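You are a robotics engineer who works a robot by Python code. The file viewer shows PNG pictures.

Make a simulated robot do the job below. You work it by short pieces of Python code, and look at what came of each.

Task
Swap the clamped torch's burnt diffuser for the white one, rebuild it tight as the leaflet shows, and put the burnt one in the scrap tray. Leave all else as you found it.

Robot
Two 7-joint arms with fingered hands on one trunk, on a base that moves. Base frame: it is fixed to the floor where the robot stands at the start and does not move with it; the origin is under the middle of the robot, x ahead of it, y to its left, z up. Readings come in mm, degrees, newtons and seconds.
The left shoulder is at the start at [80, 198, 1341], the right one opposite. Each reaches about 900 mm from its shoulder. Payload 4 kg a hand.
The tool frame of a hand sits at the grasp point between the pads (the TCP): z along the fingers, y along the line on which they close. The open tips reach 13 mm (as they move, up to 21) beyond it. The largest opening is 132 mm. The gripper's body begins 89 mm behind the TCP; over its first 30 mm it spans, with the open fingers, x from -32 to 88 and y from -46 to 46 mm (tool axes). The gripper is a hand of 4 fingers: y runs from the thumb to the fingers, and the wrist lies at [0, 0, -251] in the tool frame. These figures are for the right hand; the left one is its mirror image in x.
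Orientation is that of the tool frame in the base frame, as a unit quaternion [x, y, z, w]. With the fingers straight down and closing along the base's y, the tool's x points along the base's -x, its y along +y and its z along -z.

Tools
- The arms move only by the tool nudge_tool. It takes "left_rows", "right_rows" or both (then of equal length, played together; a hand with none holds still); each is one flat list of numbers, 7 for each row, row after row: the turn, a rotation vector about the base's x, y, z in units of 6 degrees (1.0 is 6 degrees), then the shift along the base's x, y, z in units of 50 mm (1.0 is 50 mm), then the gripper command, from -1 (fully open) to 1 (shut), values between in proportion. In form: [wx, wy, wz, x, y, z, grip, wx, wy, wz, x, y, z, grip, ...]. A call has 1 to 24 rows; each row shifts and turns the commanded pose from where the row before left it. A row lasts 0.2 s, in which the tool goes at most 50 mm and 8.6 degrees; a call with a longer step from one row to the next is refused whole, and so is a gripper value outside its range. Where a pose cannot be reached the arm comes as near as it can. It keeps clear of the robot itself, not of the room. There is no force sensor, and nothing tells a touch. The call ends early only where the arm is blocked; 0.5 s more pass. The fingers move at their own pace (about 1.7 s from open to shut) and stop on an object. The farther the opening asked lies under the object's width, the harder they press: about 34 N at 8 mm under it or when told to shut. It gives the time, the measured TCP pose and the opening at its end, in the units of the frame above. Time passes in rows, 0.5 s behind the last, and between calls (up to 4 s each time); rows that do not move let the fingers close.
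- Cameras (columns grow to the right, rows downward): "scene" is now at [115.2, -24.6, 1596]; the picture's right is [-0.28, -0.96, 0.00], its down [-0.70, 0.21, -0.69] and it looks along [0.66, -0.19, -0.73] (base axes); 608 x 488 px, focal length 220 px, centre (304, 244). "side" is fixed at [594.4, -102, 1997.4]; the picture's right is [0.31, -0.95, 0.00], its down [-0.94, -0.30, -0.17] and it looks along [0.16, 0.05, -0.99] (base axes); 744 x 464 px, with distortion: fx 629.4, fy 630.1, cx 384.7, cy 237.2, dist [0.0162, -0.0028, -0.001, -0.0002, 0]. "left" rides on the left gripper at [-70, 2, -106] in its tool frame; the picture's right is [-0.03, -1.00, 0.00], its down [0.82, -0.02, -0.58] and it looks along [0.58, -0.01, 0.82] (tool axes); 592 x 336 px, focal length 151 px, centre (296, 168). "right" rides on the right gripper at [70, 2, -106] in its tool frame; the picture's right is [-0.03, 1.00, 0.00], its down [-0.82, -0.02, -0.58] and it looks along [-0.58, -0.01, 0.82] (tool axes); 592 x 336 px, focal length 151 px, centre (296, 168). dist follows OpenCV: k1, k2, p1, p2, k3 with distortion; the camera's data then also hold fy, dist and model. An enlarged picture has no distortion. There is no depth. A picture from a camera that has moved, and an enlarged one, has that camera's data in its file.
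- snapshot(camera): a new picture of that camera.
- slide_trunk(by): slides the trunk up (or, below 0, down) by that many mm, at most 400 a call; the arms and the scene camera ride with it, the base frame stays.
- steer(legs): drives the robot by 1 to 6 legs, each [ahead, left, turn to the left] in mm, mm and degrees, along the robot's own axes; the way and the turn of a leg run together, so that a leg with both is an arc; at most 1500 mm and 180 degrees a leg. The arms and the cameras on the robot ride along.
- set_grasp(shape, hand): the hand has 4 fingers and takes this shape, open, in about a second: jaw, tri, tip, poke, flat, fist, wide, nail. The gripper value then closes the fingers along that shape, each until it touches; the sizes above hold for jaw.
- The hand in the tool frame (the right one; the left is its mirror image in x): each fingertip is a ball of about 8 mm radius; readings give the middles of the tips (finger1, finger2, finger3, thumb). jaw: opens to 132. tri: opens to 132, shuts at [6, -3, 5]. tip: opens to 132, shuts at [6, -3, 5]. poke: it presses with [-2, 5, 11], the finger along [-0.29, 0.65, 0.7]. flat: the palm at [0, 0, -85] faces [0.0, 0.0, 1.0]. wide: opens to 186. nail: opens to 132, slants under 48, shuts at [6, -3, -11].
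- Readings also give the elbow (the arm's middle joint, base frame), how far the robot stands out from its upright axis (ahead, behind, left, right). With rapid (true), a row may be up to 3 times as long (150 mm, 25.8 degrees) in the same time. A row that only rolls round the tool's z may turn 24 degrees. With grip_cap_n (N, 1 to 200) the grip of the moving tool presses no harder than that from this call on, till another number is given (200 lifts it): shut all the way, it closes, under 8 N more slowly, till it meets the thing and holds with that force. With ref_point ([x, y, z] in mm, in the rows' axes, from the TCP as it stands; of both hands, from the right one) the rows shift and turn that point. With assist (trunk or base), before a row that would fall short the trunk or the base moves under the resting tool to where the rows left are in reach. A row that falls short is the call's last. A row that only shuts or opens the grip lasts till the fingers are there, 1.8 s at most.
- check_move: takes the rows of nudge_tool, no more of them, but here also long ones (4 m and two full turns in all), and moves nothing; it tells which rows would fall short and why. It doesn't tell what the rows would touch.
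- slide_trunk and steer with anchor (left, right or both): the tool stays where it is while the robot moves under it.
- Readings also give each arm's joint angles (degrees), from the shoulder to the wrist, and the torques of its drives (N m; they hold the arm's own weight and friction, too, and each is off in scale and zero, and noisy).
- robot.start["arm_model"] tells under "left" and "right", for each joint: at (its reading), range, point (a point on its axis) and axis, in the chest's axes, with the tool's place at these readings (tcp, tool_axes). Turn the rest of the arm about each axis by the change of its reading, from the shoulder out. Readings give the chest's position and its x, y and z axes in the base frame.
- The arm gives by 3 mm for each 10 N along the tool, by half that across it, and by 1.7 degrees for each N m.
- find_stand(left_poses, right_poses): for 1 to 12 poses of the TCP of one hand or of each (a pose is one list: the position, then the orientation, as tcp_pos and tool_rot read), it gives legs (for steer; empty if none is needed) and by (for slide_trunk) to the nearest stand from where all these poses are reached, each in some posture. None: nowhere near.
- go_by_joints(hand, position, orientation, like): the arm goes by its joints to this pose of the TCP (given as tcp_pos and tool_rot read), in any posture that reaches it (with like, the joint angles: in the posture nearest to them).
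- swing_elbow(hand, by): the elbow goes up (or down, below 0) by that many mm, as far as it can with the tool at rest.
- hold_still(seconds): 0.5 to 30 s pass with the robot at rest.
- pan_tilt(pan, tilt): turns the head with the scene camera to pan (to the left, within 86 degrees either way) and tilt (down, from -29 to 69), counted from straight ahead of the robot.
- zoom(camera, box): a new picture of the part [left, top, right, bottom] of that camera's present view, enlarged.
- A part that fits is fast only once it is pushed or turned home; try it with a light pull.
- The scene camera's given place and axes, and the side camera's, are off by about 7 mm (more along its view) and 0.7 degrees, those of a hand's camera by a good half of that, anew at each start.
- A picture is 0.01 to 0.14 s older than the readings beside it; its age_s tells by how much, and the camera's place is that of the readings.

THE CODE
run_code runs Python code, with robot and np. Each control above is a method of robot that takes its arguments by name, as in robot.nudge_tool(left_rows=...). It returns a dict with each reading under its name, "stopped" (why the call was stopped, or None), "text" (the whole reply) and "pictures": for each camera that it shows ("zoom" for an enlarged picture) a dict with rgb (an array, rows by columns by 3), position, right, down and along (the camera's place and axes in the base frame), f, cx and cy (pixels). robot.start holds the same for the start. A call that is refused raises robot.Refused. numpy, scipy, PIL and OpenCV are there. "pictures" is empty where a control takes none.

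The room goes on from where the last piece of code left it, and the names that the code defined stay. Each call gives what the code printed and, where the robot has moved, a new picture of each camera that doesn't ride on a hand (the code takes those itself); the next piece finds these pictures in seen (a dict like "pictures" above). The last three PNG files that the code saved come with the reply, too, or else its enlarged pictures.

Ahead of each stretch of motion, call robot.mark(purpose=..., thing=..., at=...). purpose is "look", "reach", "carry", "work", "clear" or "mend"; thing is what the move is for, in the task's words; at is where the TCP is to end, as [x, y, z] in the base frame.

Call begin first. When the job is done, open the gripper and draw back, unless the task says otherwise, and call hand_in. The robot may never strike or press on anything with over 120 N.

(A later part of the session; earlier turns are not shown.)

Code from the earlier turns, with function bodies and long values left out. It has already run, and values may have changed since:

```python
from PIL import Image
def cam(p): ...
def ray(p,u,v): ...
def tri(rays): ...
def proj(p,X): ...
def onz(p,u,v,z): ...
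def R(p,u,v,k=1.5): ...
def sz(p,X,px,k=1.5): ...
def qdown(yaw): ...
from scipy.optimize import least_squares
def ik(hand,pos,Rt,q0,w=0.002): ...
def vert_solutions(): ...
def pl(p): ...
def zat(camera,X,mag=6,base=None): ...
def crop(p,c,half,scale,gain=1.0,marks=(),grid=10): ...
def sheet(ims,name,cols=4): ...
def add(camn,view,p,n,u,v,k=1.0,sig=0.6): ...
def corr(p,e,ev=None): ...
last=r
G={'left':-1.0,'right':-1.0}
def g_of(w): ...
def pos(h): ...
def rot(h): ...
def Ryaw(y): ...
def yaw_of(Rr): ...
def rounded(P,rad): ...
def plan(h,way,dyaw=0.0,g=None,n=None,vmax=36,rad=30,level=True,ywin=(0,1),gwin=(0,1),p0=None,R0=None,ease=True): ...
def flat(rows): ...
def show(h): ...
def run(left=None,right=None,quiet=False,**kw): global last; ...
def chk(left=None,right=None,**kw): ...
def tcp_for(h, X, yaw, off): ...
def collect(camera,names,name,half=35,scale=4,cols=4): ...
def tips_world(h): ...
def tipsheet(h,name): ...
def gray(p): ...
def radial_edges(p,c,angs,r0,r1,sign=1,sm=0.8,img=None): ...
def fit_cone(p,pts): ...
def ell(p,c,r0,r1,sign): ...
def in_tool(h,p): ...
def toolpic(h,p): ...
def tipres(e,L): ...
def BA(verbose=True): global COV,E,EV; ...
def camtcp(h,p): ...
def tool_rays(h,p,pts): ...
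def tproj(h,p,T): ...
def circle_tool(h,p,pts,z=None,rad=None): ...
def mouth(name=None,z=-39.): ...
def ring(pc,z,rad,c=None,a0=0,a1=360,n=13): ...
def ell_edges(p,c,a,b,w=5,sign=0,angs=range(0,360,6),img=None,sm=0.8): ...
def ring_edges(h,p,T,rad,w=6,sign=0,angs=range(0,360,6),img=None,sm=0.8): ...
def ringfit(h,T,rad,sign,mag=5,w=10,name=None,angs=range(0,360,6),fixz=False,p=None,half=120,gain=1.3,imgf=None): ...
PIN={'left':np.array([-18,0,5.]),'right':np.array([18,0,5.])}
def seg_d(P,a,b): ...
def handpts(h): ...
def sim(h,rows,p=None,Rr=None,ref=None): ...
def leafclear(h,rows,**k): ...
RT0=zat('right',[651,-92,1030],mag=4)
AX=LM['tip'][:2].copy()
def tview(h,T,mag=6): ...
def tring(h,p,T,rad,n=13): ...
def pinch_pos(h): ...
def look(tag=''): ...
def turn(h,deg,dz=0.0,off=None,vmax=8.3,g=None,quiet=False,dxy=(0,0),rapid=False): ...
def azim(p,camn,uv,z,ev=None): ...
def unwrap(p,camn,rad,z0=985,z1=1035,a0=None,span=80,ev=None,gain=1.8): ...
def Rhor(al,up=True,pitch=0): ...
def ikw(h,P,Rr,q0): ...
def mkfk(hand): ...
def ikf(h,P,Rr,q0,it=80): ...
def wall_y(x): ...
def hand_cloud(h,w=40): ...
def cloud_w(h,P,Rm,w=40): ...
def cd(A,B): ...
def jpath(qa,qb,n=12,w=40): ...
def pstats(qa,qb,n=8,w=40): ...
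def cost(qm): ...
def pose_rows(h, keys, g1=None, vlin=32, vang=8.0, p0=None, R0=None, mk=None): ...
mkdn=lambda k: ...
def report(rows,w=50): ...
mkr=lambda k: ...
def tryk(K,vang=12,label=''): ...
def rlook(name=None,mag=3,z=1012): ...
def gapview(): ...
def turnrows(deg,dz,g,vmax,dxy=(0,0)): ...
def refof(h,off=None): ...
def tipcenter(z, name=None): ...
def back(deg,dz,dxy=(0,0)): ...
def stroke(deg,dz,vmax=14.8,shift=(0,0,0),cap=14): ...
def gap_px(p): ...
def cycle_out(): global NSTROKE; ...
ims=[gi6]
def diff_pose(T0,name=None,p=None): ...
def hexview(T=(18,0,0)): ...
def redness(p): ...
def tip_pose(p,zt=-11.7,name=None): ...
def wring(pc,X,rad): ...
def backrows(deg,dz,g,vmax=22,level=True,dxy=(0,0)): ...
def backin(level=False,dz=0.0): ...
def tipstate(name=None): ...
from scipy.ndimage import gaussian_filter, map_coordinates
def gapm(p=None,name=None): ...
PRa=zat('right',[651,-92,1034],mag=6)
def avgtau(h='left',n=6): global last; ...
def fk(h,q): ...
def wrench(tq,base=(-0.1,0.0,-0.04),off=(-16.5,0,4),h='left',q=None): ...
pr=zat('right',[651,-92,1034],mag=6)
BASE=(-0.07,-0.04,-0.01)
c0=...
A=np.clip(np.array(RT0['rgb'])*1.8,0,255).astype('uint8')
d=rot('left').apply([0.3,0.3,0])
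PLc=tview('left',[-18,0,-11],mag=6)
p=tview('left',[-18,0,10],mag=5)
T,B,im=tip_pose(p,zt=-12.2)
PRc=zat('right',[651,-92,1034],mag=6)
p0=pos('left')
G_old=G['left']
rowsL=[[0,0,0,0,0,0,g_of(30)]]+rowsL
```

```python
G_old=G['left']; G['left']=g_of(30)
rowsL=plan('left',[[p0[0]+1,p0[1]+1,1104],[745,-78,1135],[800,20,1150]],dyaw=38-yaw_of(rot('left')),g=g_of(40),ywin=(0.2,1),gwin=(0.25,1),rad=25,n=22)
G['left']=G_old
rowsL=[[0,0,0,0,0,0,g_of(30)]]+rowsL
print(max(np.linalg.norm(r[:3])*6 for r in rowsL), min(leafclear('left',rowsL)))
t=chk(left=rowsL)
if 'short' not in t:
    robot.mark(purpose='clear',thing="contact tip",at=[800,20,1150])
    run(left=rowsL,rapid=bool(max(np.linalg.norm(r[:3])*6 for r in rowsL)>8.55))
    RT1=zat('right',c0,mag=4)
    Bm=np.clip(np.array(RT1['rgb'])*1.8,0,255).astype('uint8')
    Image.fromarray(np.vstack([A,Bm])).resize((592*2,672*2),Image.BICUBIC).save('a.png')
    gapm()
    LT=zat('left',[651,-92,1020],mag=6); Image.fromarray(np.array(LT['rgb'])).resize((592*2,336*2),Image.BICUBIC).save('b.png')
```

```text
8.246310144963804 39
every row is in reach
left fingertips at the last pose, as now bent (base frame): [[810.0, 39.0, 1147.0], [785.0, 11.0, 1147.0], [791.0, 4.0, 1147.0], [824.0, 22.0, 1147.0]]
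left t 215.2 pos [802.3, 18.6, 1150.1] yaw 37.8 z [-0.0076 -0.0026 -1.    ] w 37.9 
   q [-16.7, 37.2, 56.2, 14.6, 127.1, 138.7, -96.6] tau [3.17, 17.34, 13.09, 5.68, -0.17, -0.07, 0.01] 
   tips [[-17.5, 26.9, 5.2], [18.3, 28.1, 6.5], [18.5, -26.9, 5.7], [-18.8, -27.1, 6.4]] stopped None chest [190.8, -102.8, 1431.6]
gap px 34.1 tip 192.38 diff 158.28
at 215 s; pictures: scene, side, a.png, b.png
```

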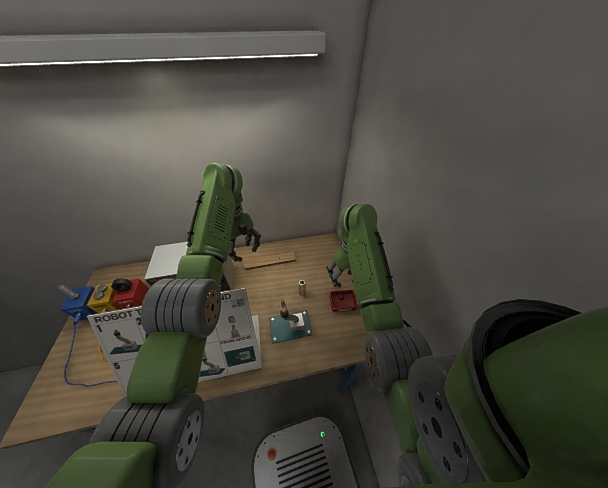

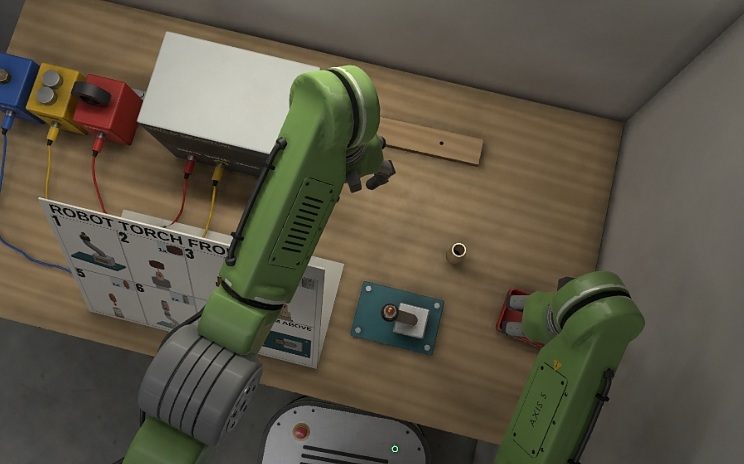

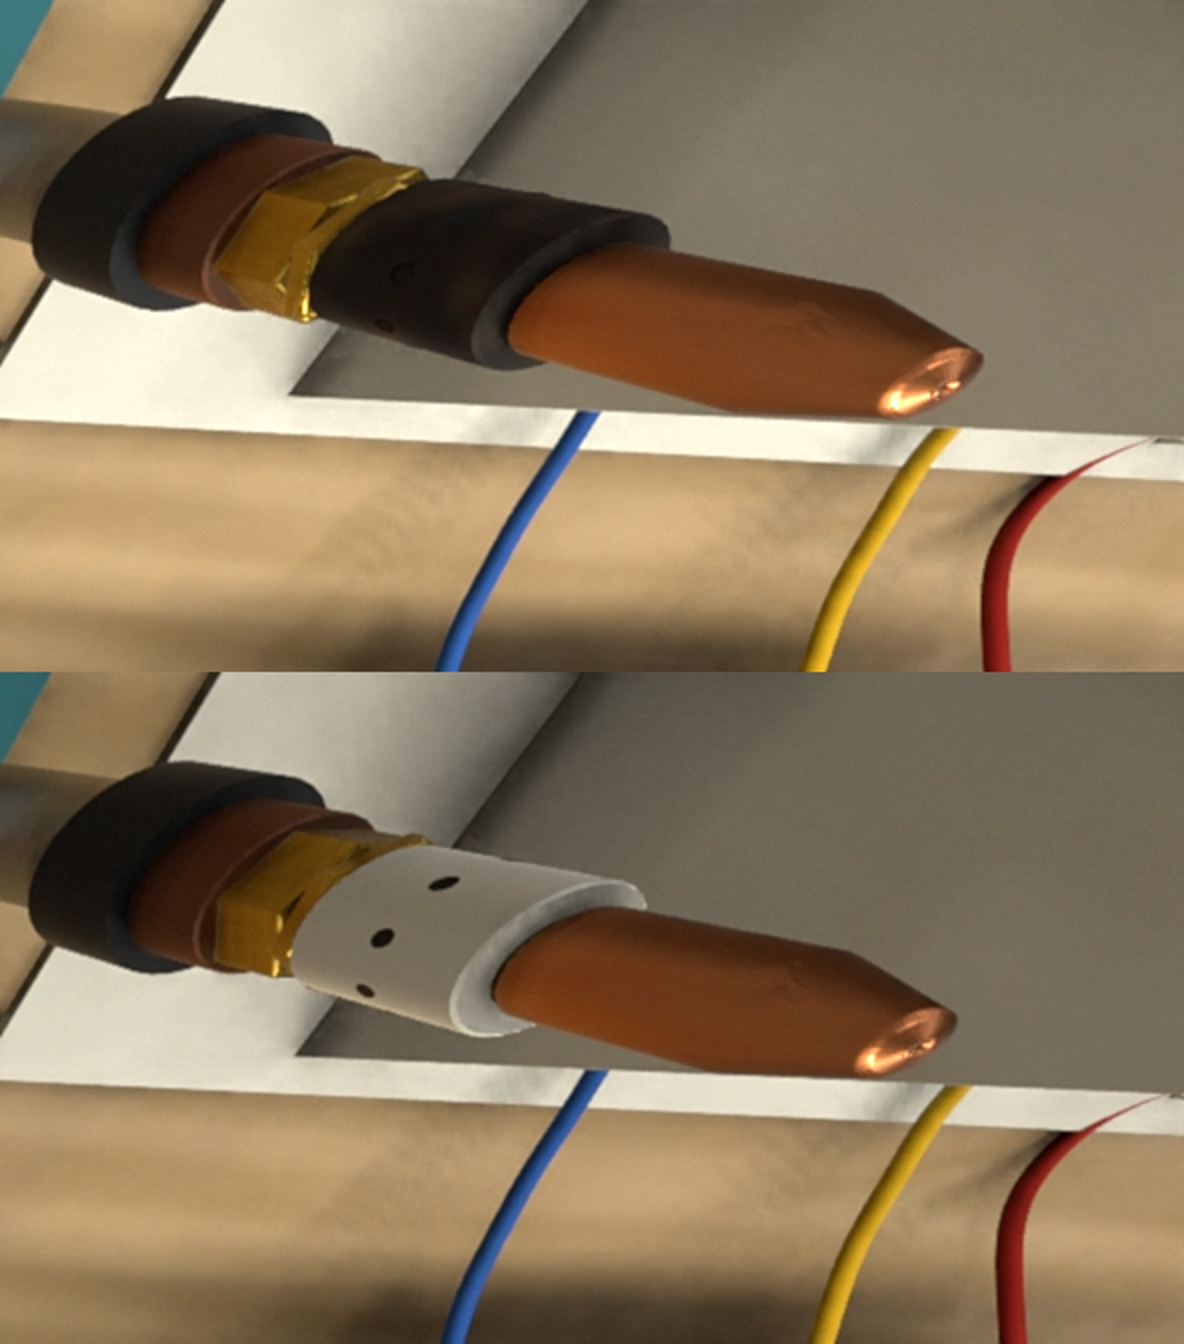

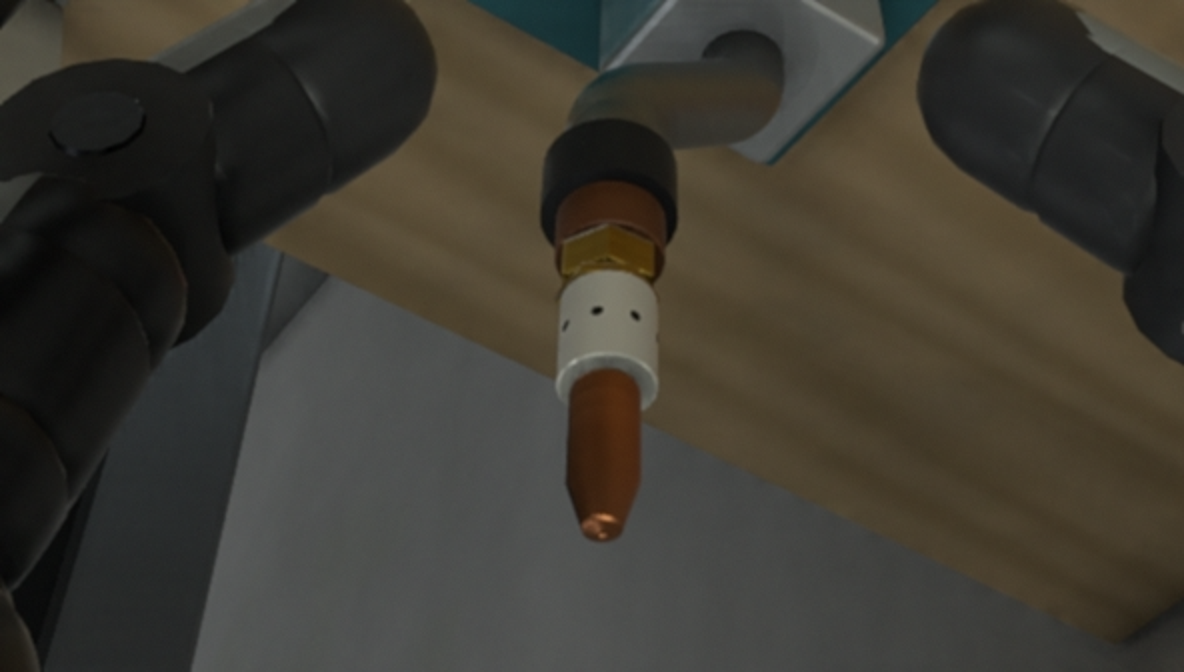

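```python
def ringpts(c,r,angs): return np.array([[c[0]+r*np.cos(a),c[1]+r*np.sin(a),c[2]] for a in np.radians(angs)])
def edge_on(p,img,Pw,w,sg,cen):
    uv=np.array([proj(p,x) for x in Pw]); tn=np.gradient(uv,axis=0); nn=np.c_[tn[:,1],-tn[:,0]]; nn/=np.linalg.norm(nn,axis=1)[:,None]
    nn*=np.sign(((uv-proj(p,cen))*nn).sum(1))[:,None]; out=[]
    s=np.arange(-w,w+.01,.25)
    for a,n_ in zip(uv,nn):
        pr_=map_coordinates(img,[a[1]+s*n_[1],a[0]+s*n_[0]],order=3); d=sg*np.gradient(pr_); i=int(np.argmax(d[2:-2]))+2; y0,y1,y2=d[i-1:i+2]
        out.append(a+n_*(s[i]+.25*.5*(y0-y2)/(y0-2*y1+y2-1e-9)))
    return np.array(out)
def feats(p,ax):
    a=np.array(p['rgb']).astype(float); g=gaussian_filter(a.mean(2),.7); rd=gaussian_filter(a[...,0]-a[...,2],.7)
    F={}
    for nm,z,r,angs,img,sg in [('cb',971,15,np.arange(200,341,5),g,1),('ct',986.5,15,np.arange(110,181,4),g,1),('tb',1031.5,6.5,np.arange(215,321,5),rd,-1),('tt',1062.6,4.0,np.arange(40,150,5),rd,-1)]:
        c=np.array([ax[0],ax[1],z],float)
        for w in (8,3):
            e=edge_on(p,img,ringpts(c,r,angs),w,sg,c)
            def res(x,e=e,c=c,r=r):
                Q=np.array([onz(p,uv,c[2]) for uv in e]); return np.hypot(Q[:,0]-x[0],Q[:,1]-x[1])-r
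            s=least_squares(res,c[:2],loss='soft_l1',f_scale=.1); c[:2]=s.x
        F[nm]=(e,c.copy(),r,np.std(s.fun))
    return F
RT2=zat('right',c0,mag=4)
FF=[feats(p,AX) for p in (RT0,RT1,RT2)]
for F in FF: print({k:(v[1].round(2).tolist(),round(v[3],2)) for k,v in F.items()})
ims=[crop(p,(260,140),(250,100),2,1.8,[x for v in F.values() for x in v[0]],0) for p,F in zip((RT0,RT1),FF)]
sheet(ims,'a.png',1)
```

```text
Traceback (most recent call last):
  File "code116", line 23, in <module>
    FF=[feats(p,AX) for p in (RT0,RT1,RT2)]
        ~~~~~^^^^^^
  File "code116", line 19, in feats
    s=least_squares(res,c[:2],loss='soft_l1',f_scale=.1); c[:2]=s.x
  File "code116", line 18, in res
    Q=np.array([onz(p,uv,c[2]) for uv in e]); return np.hypot(Q[:,0]-x[0],Q[:,1]-x[1])-r
                ~~~^^^^^^^^^^^
TypeError: onz() missing 1 required positional argument: 'z'
at 215 s; pictures: 618_zoom.png
```

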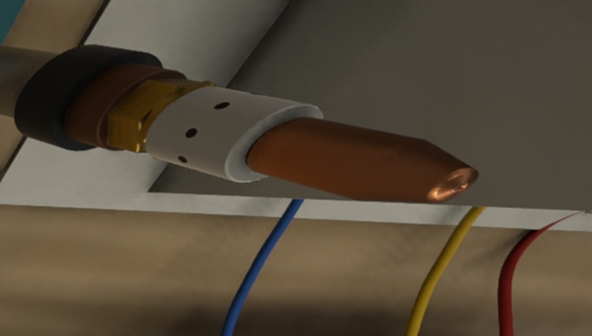

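```python
def vertex(img,u0,v0,sg,w=5,hv=6):
    for it in range(3):
        V=np.arange(int(round(v0))-hv,int(round(v0))+hv+1); U=[]
        for v in V:
            d=sg*np.gradient(img[v]); ua=int(round(u0))-w; i=ua+int(np.argmax(d[ua:ua+2*w+1])); y0,y1,y2=d[i-1:i+2]; U.append(i+0.5*(y0-y2)/(y0-2*y1+y2))
        c=np.polyfit(V-v0,U,2); dv=float(np.clip(-c[1]/2/c[0],-3,3)); u0=np.polyval(c,dv); v0=v0+dv
    return np.array([u0,v0]),list(zip(U,V))
def verts(p,init):
    a=np.array(p['rgb']).astype(float); g=gaussian_filter(a.mean(2),.7); rd=gaussian_filter(a[...,0]-a[...,2],.7); R_=gaussian_filter(a[...,0],.7); Bl=gaussian_filter(a[...,2],.7)
    o=[vertex(g,*init[0],-1,hv=7),vertex(g,*init[1],1,hv=4),vertex(R_,*init[2],1,w=3,hv=4),vertex(Bl,*init[3],1,hv=3)]
    return np.array([x[0] for x in o]),[y for x in o for y in x[1]]
V0,m0=verts(RT0,[(16,120),(165,67),(254,167),(491,179)])
V1,m1=verts(RT1,[(14,116),(163,63),(248,160),(478,174)])
V2,m2=verts(RT2,[(14,116),(163,63),(248,160),(478,174)])
print(V0.round(2),V1.round(2),V2.round(2),sep='\n')
sheet([crop(p,(255,130),(250,90),2,1.8,m,0) for p,m in ((RT0,m0),(RT1,m1))],'a.png',1)
def model(p,t,dz):
    out=[]
    for z,r,sg in ((971,15,-1),(986.5,15,1),(1031.5+dz,6.5,-1),(1062.4+dz,4.2,1)):
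        uv=np.array([proj(p,x-t) for x in ringpts([AX[0],AX[1],z],r,np.arange(0,360,1.))]); out.append(uv[np.argmax(sg*uv[:,0]),0])
    return np.array(out)
s0=least_squares(lambda x:model(RT0,np.array([0,x[0],x[1]]),0)-V0[:,0],[0,0]); t0=np.array([0,*s0.x]); b=s0.fun; print('ref fit',t0.round(2),b.round(2))
for p,V in ((RT1,V1),(RT2,V2)):
    s=least_squares(lambda x:model(p,np.array([0,x[0],x[1]]),x[2])-b-V[:,0],[t0[1],t0[2],0]); print('tip higher than as found by mm',s.x.round(3),s.fun.round(2))
```

```text
[[ 15.24 118.95]
 [165.81  70.  ]
 [253.61 166.85]
 [491.08 179.47]]
[[ 13.65 114.61]
 [162.08  66.  ]
 [247.23 160.16]
 [478.1  173.5 ]]
[[ 13.64 114.79]
 [162.08  66.  ]
 [247.21 160.18]
 [478.15 173.53]]
ref fit [0.   4.81 0.95] [-1.61  5.82 -4.08  0.32]
tip higher than as found by mm [5.531 2.143 0.129] [ 0.08 -0.06 -0.06  0.04]
tip higher than as found by mm [5.572 2.104 0.121] [ 0.07 -0.05 -0.05  0.03]
at 215 s; pictures: a.png
```

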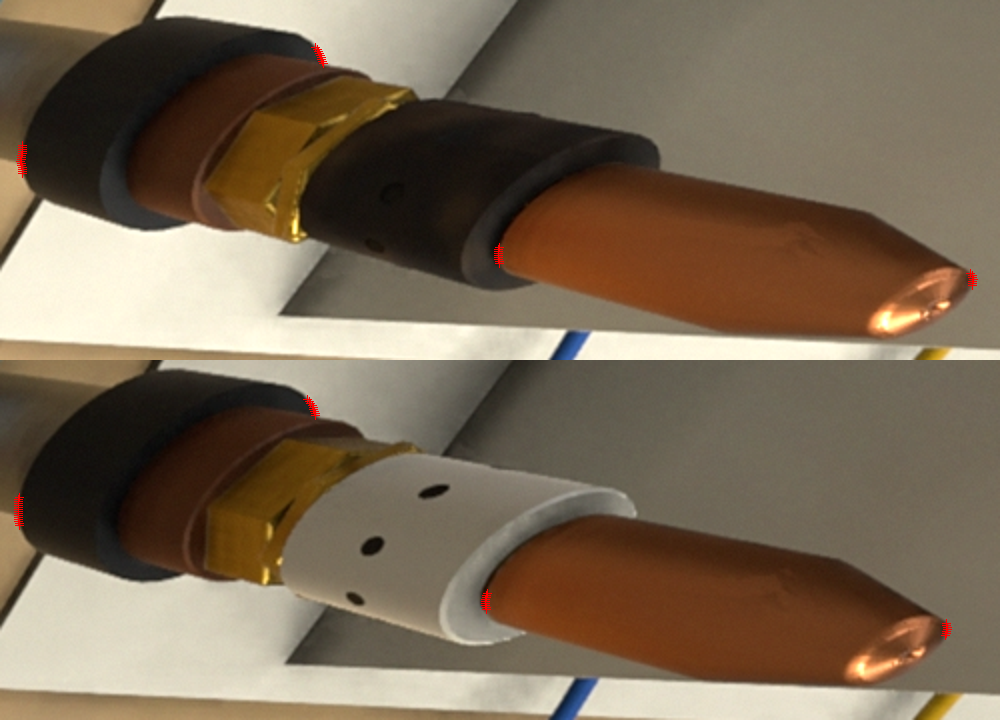

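```python
def enh(p,c,half,scale,k=10):
    a=np.array(p['rgb']).astype(float)[...,0]; d=(gaussian_filter(a,.7)-gaussian_filter(a,5))*k+128
    q=dict(p); q['rgb']=np.repeat(np.clip(d,0,255)[...,None],3,2); return crop(q,c,half,scale,1,[],20)
R6=zat('right',[651,-95,1047],mag=6)
sheet([enh(RT0,(372,165),(130,55),4,14),enh(RT1,(362,159),(130,55),4,14),enh(R6,proj(R6,[651,-95,1047]),(173,73),3,14)],'a.png',1)
sheet([enh(q,(330,160),(173,73),3,14) for q in (PRa,PRc,pr)],'b.png',1)
```

```text
at 215 s; pictures: a.png, b.png
```

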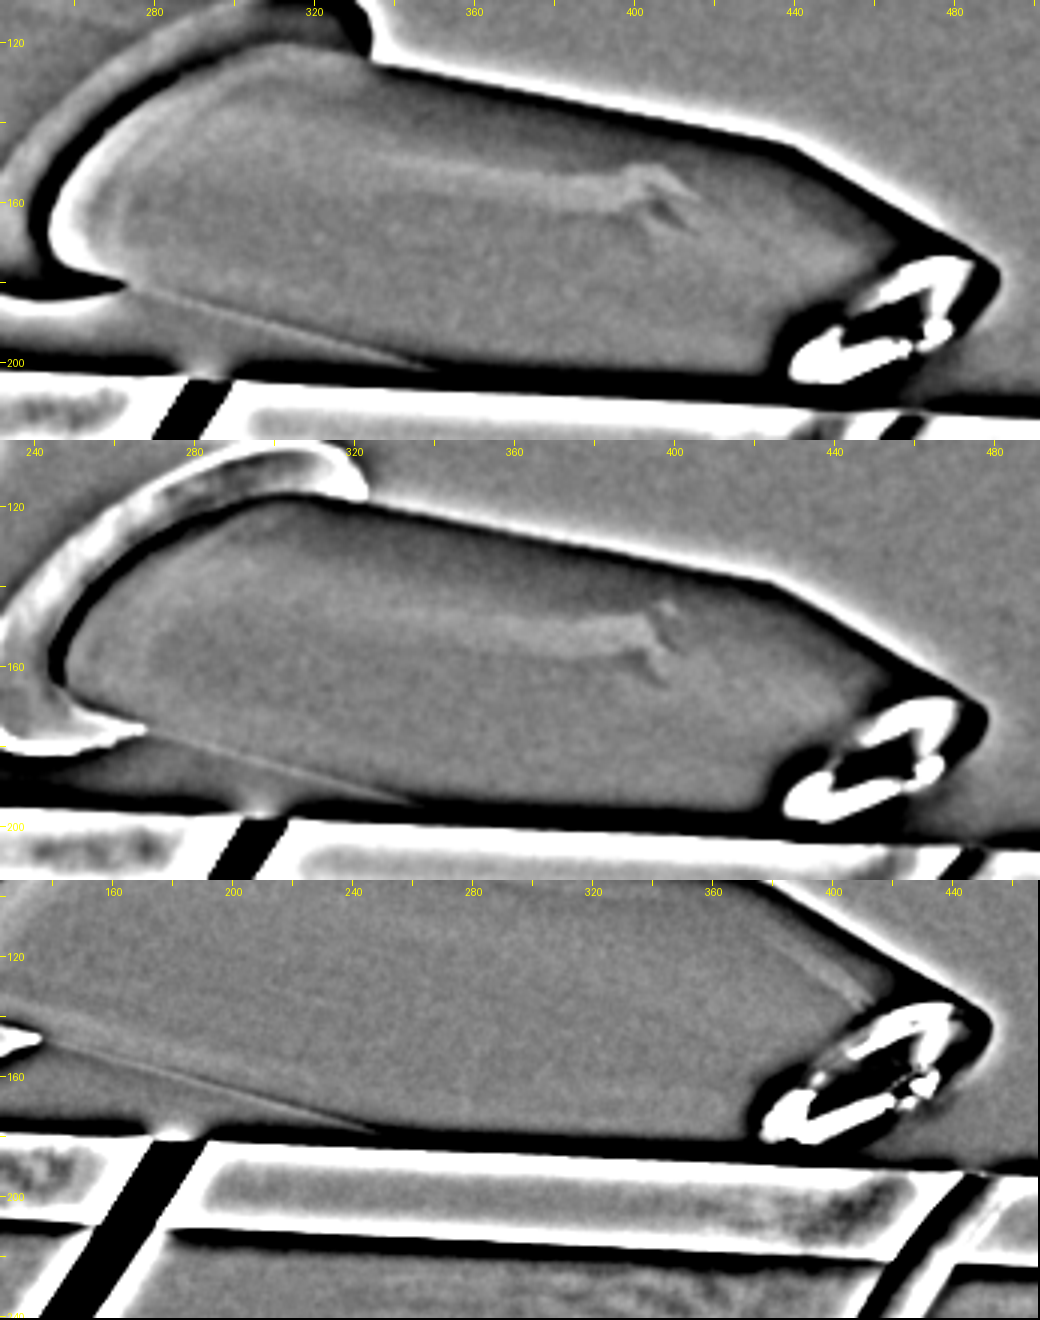

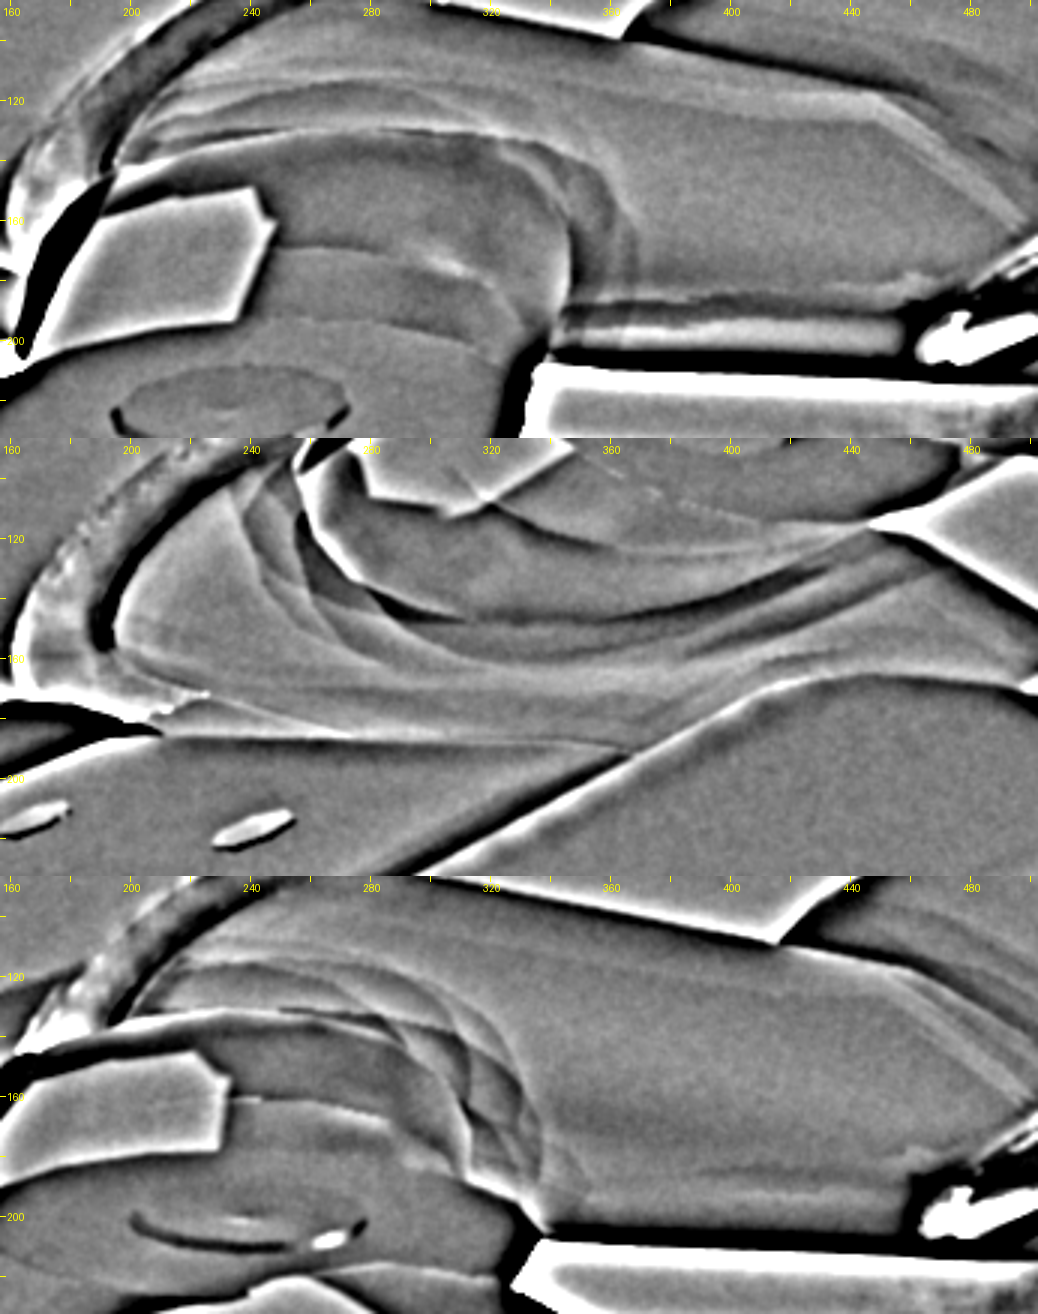

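```python
print(list(E.keys()))
ims=[]
for cam in ('side','scene','right','left'):
    p=zat(cam,[789.8,-171,915],mag=6); pc=corr(p,E[cam]) if cam in E else p
    mk=[proj(pc,x) for x in ringpts([789.8,-171,940.7],11.69,range(0,360,45))]+[proj(pc,x) for x in ringpts([789.8,-171,861],15,range(0,360,45))]
    ims.append(crop(p,proj(pc,[789.8,-171,905]),(130,130),2,1.4,mk,20))
sheet(ims,'a.png',2)
rowsR=plan('right',[[765,-205,1020],[789.6,-170.5,985],[789.6,-170.5,968]],dyaw=8-yaw_of(rot('right')),g=g_of(40),rad=25)
print(len(rowsR)); chk(right=rowsR)
```

```text
['scene', 'side', 'left', 'right']
8
every row is in reach
right fingertips at the last pose, as now bent (base frame): [[769.0, -148.0, 963.0], [804.0, -142.0, 963.0], [812.0, -196.0, 963.0], [776.0, -201.0, 963.0]]
at 215 s; pictures: scene, side, a.png
```

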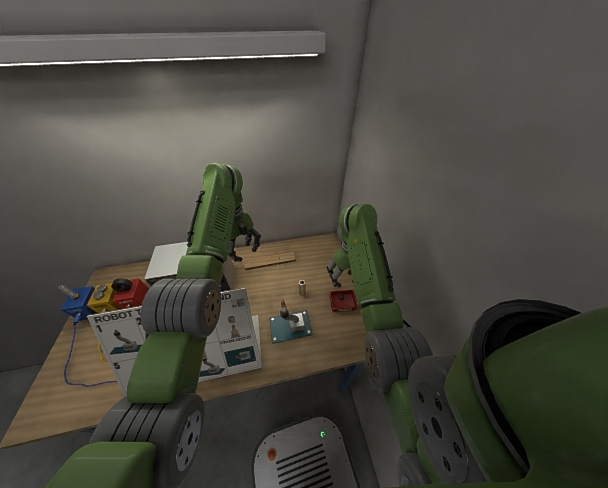

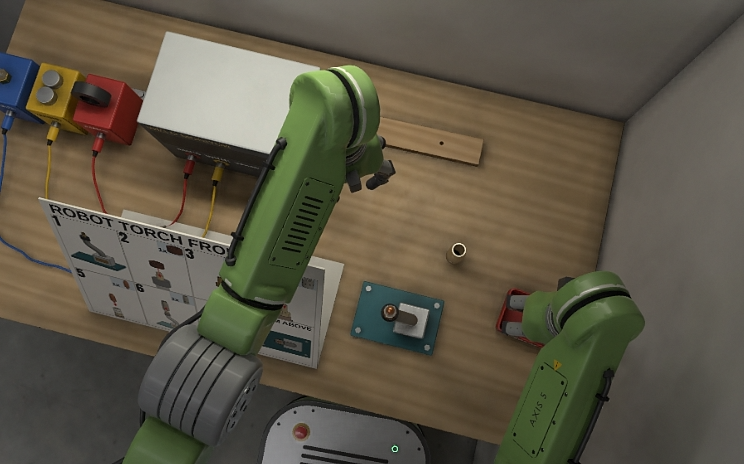

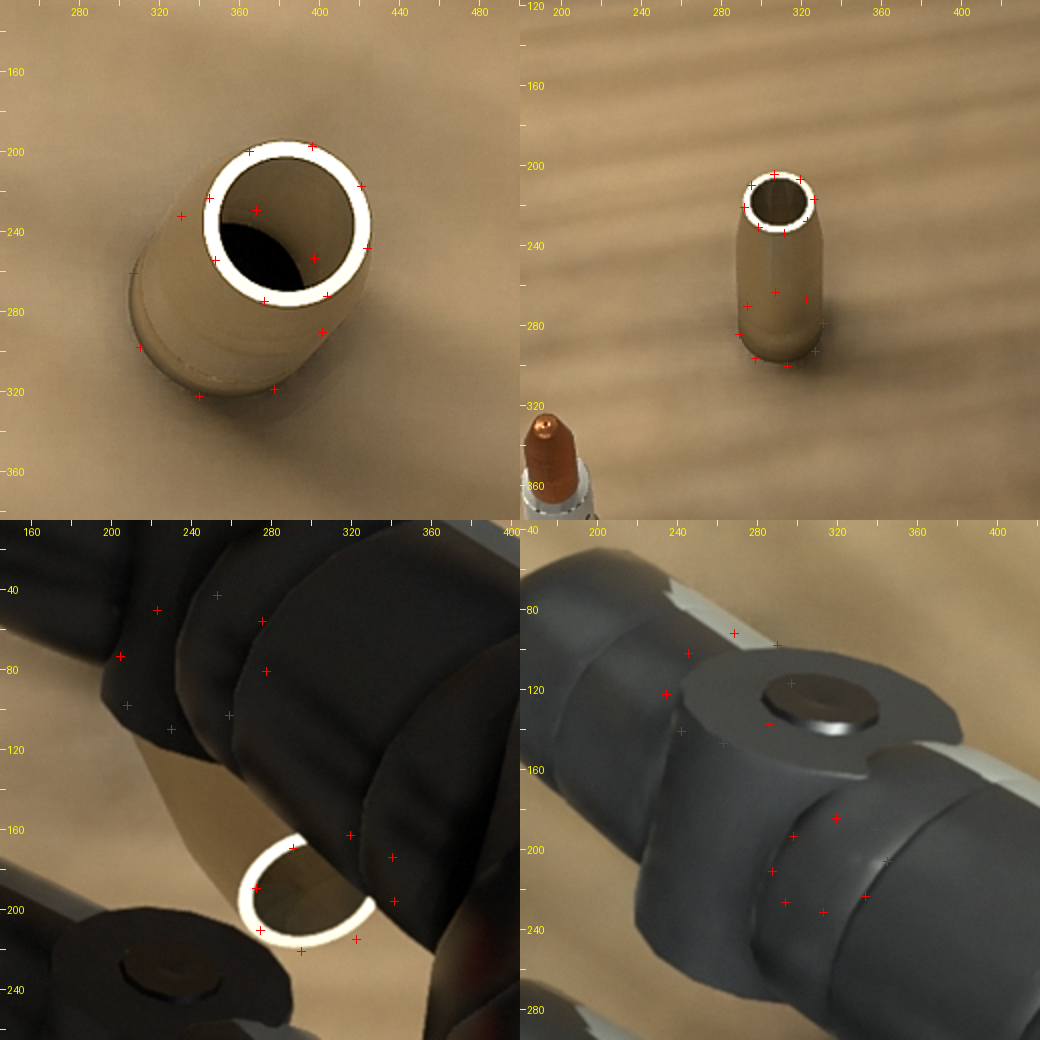

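```python
robot.mark(purpose='reach',thing="nozzle",at=[789.6,-170.5,906])
run(right=rowsR)
Tn,pn=ringfit('right',[0,0,27.3],9.55,1,name='a.png',w=14)
Tn2,_=ringfit('right',Tn,11.69,-1,p=pn,w=5,name='b.png')
print(pos('right')+rot('right').apply(Tn),pos('right')+rot('right').apply(Tn2))
```

```text
right t 217.9 pos [790.6, -171.1, 969.4] yaw 8.1 z [ 0.0017  0.0041 -1.    ] w 40.3 
   q [-4.9, 10.7, 53.2, 32.3, 140.4, 118.0, 55.1] tau [-0.94, 14.88, 12.26, 7.08, -0.1, -0.04, -0.13] 
   tips [[17.1, 26.6, 5.0], [-17.7, 27.8, 5.1], [-18.1, -28.5, 5.0], [17.9, -28.0, 5.1]] stopped None chest [192.2, -102.6, 1433.1]
ring in tool [ 1.35  1.03 27.56] r 9.55 sd 0.044 camtcp [ 792.9 -172.   968.5]
ring in tool [ 1.31  1.03 27.59] r 11.69 sd 0.037 camtcp [ 792.9 -172.   968.5]
[ 789.16688806 -170.15865202  941.84251522] [ 789.20092285 -170.15704945  941.81527593]
at 218 s; pictures: scene, side, a.png, b.png
```

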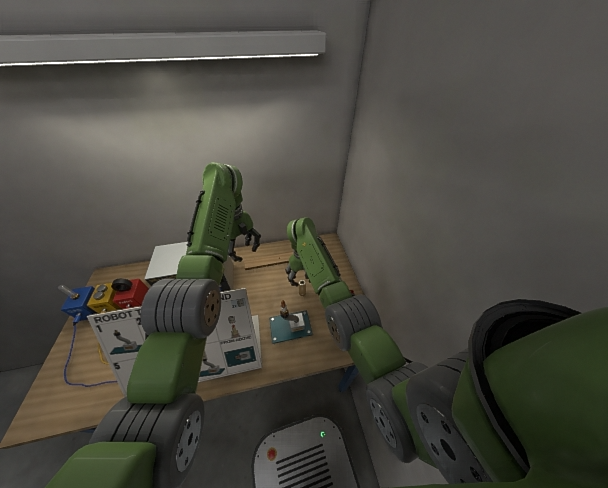

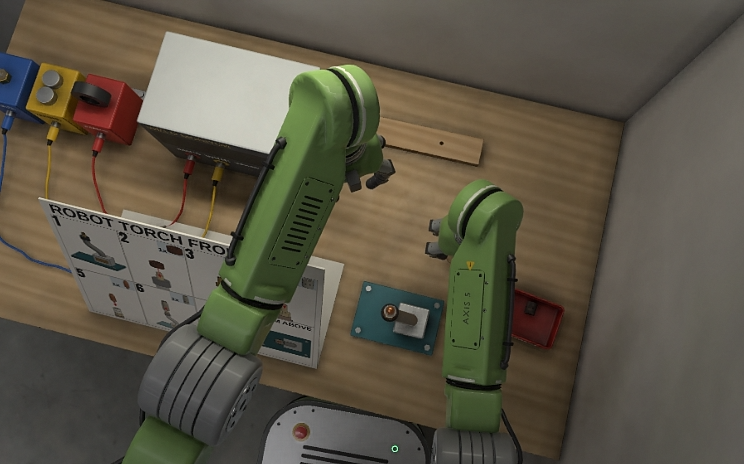

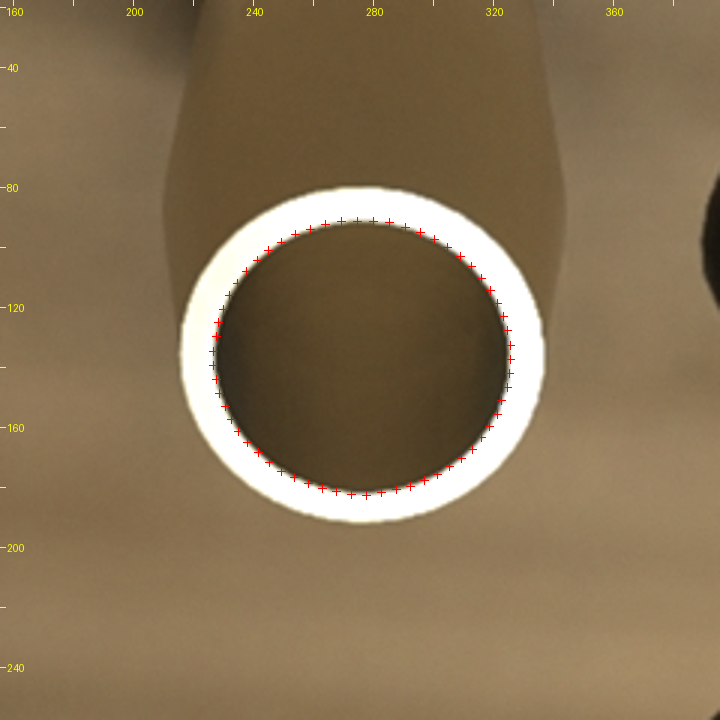

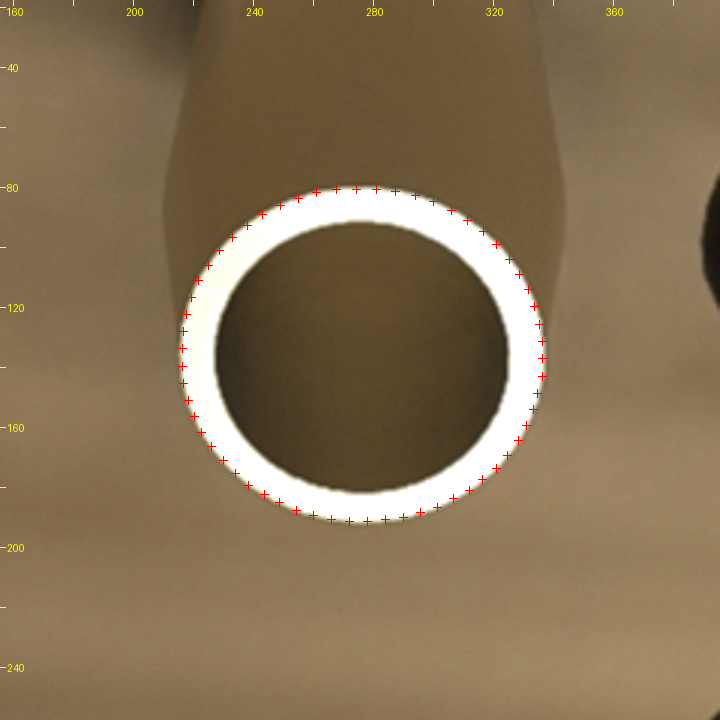

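```python
d=rot('right').apply([1.33,1.03,0]); pA=pos('right'); tgt=pA+[d[0],d[1],-61.6]
rows=plan('right',[pA+[d[0],d[1],-15],tgt],g=g_of(28),gwin=(0.4,1),level=False,rad=8,n=5)
robot.mark(purpose='reach',thing="nozzle",at=[float(x) for x in tgt])
run(right=rows)
Tn,pn=ringfit('right',[0,0,-34],9.55,1,name='a.png',w=14,mag=4.5)
```

```text
right t 219.3 pos [789.5, -171.5, 908.1] yaw 8.1 z [-3.e-04  4.e-03 -1.e+00] w 28.2 
   q [-5.1, 13.8, 42.2, 32.4, 146.2, 106.8, 61.0] tau [-0.77, 15.01, 12.53, 6.97, -0.15, -0.04, -0.08] 
   tips [[18.3, 19.3, 4.9], [-18.0, 18.0, 4.2], [-17.7, -20.0, 5.7], [18.2, -21.5, 4.1]] stopped None chest [192.3, -102.6, 1433.1]
ring in tool [ -0.26   0.26 -34.3 ] r 9.55 sd 0.033 camtcp [ 789.3 -172.5  905.6]
at 219 s; pictures: scene, side, a.png
```

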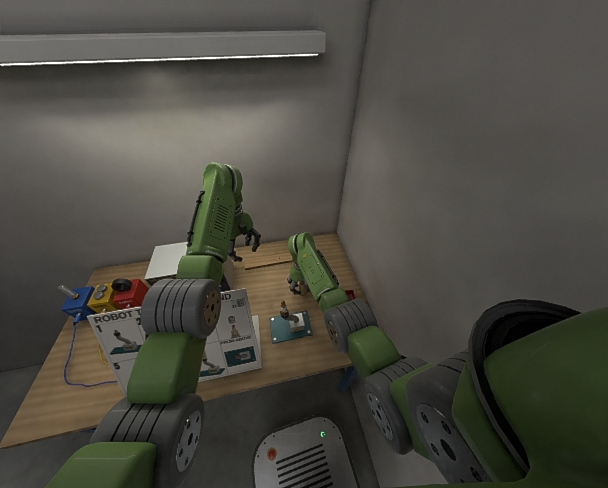

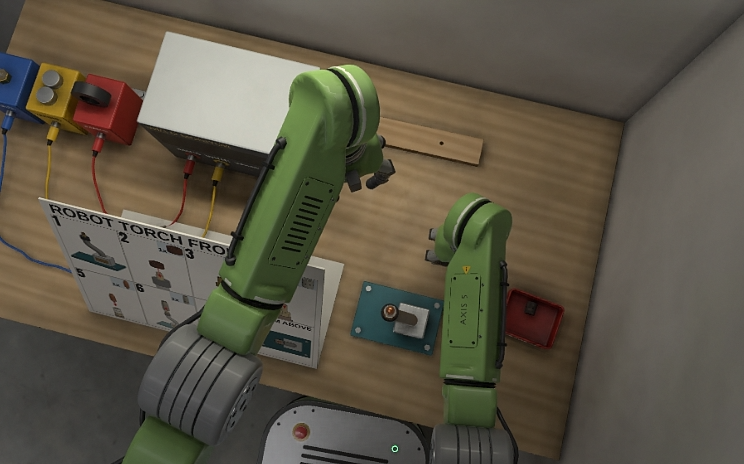

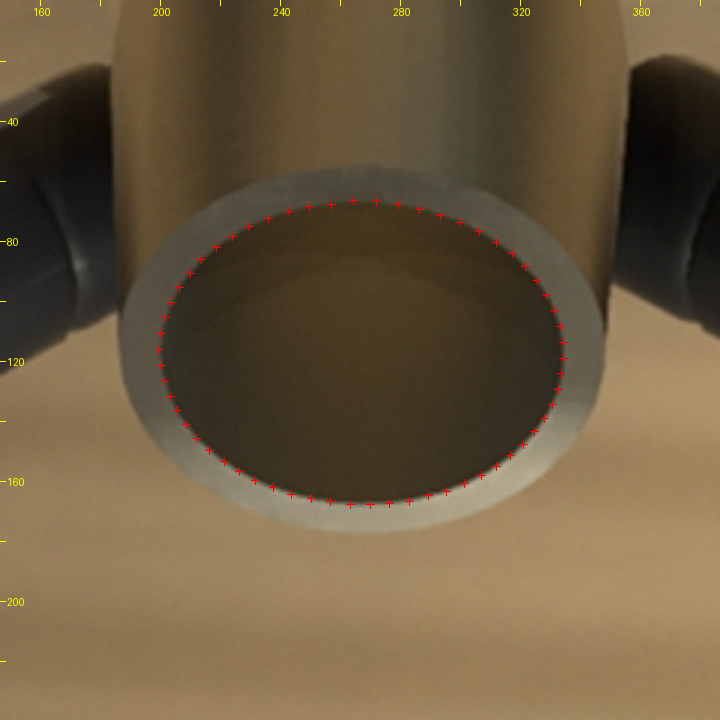

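```python
robot.mark(purpose='reach',thing="nozzle",at=[float(x) for x in pos('right')])
run(right=[[0,0,0,0,0,0,1.0]],grip_cap_n=10)
Tg,pn=ringfit('right',[0,0,-34],9.55,1,name='a.png',w=14,mag=4.5)
pA=pos('right')
rowsC=plan('right',[[pA[0],pA[1],960],[775,-150,1085],[720,-105,1118],[672,-95,1118],[655,-92,1118]],level=True,rad=30,vmax=30)
print(len(rowsC)); chk(right=rowsC)
for p_,R_ in sim('right',rowsC): print(p_.round(0), round(np.hypot(p_[0]-AX[0],p_[1]-AX[1])), round(np.linalg.norm(p_-pos('left'))))
```

```text
right t 220.8 pos [788.4, -170.4, 907.6] yaw 8.1 z [ 0.0017  0.0041 -1.    ] w 3.9 
   q [-5.1, 13.7, 42.3, 32.5, 146.2, 106.9, 61.0] tau [-0.94, 15.27, 11.49, 6.14, -0.19, 0.0, -0.06] 
   tips [[18.2, 9.5, 6.5], [-18.3, 13.0, 5.0], [-18.2, -9.1, 5.9], [17.9, -10.2, 5.6]] stopped None chest [192.1, -102.5, 1433.1]
ring in tool [  0.96   1.46 -33.92] r 9.55 sd 0.039 camtcp [ 788.6 -171.6  907.9]
15
every row is in reach
right fingertips at the last pose, as now bent (base frame): [[636.0, -85.0, 1111.0], [671.0, -77.0, 1112.0], [675.0, -99.0, 1111.0], [639.0, -105.0, 1112.0]]
[ 788. -170.  916.] 159 303
[ 788. -170.  930.] 159 292
[ 788. -170.  948.] 158 278
[ 787. -168.  971.] 156 261
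[ 785. -165.  995.] 152 242
[ 782. -160. 1022.] 148 222
[ 779. -156. 1051.] 143 204
[ 772. -148. 1078.] 134 186
[ 756. -134. 1096.] 113 170
[ 737. -119. 1108.] 90 159
[ 716. -106. 1116.] 67 157
[ 695. -100. 1118.] 45 164
[ 677.  -96. 1118.] 26 174
[ 663.  -93. 1118.] 12 183
[ 655.  -92. 1118.] 4 188
at 221 s; pictures: scene, side, a.png
```

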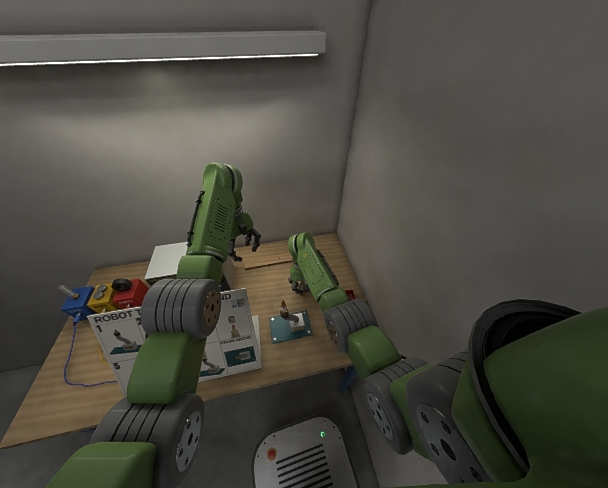

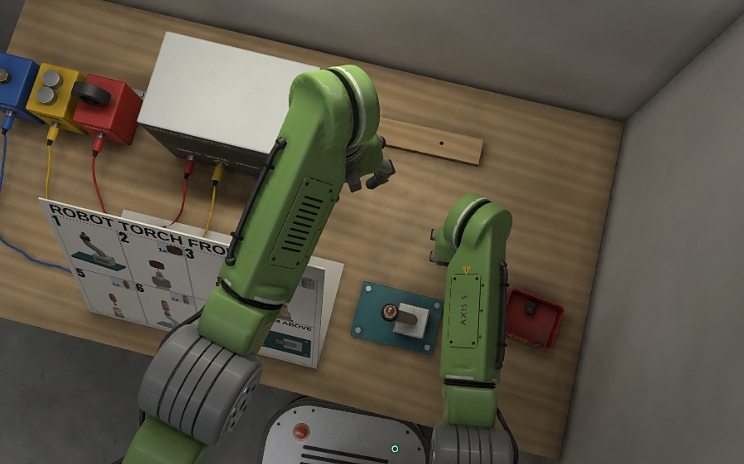

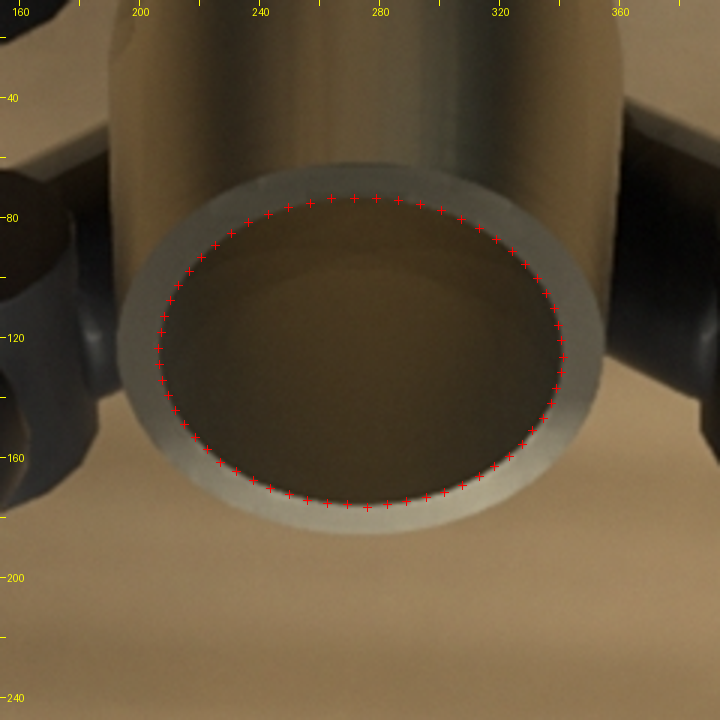

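```python
rowsC=plan('right',[[pA[0],pA[1],960],[772,-150,1085],[722,-108,1117],[688,-98,1117]],level=True,rad=30,vmax=30)
t=chk(right=rowsC)
robot.mark(purpose='carry',thing="nozzle",at=[650.6,-91.5,1031])
if 'short' not in t: run(right=rowsC)
Tg,pn=ringfit('right',[1,1.4,-34],9.55,1,name='b.png',w=14,mag=4.5)
ims=[]
for cam,mag in (('left',4),('scene',6),('side',6),('right',2)):
    p=zat(cam,[672,-95,1085],mag=mag); ims.append(crop(p,(p['rgb'].shape[1]//2,p['rgb'].shape[0]//2),(200,168),2,1.5,[],20))
sheet(ims,'a.png',2)
```

```text
every row is in reach
right fingertips at the last pose, as now bent (base frame): [[669.0, -91.0, 1110.0], [705.0, -83.0, 1111.0], [708.0, -105.0, 1110.0], [672.0, -111.0, 1111.0]]
right t 224.2 pos [689.1, -97.4, 1116.7] yaw 8.3 z [-0.0019 -0.0021 -1.    ] w 2.2 
   q [-17.7, -9.8, 90.3, 35.0, 113.8, 154.9, 41.6] tau [-1.16, 12.09, 12.85, 7.26, -0.1, 0.07, -0.1] 
   tips [[17.7, 6.5, 4.1], [-17.7, 8.8, 4.4], [-17.9, -6.4, 4.5], [18.8, -5.7, 4.0]] stopped None chest [190.4, -102.5, 1428.9]
ring in tool [  0.21  -0.59 -34.49] r 9.55 sd 0.068 camtcp [ 688.9  -97.4 1117. ]
at 224 s; pictures: scene, side, b.png, a.png
```

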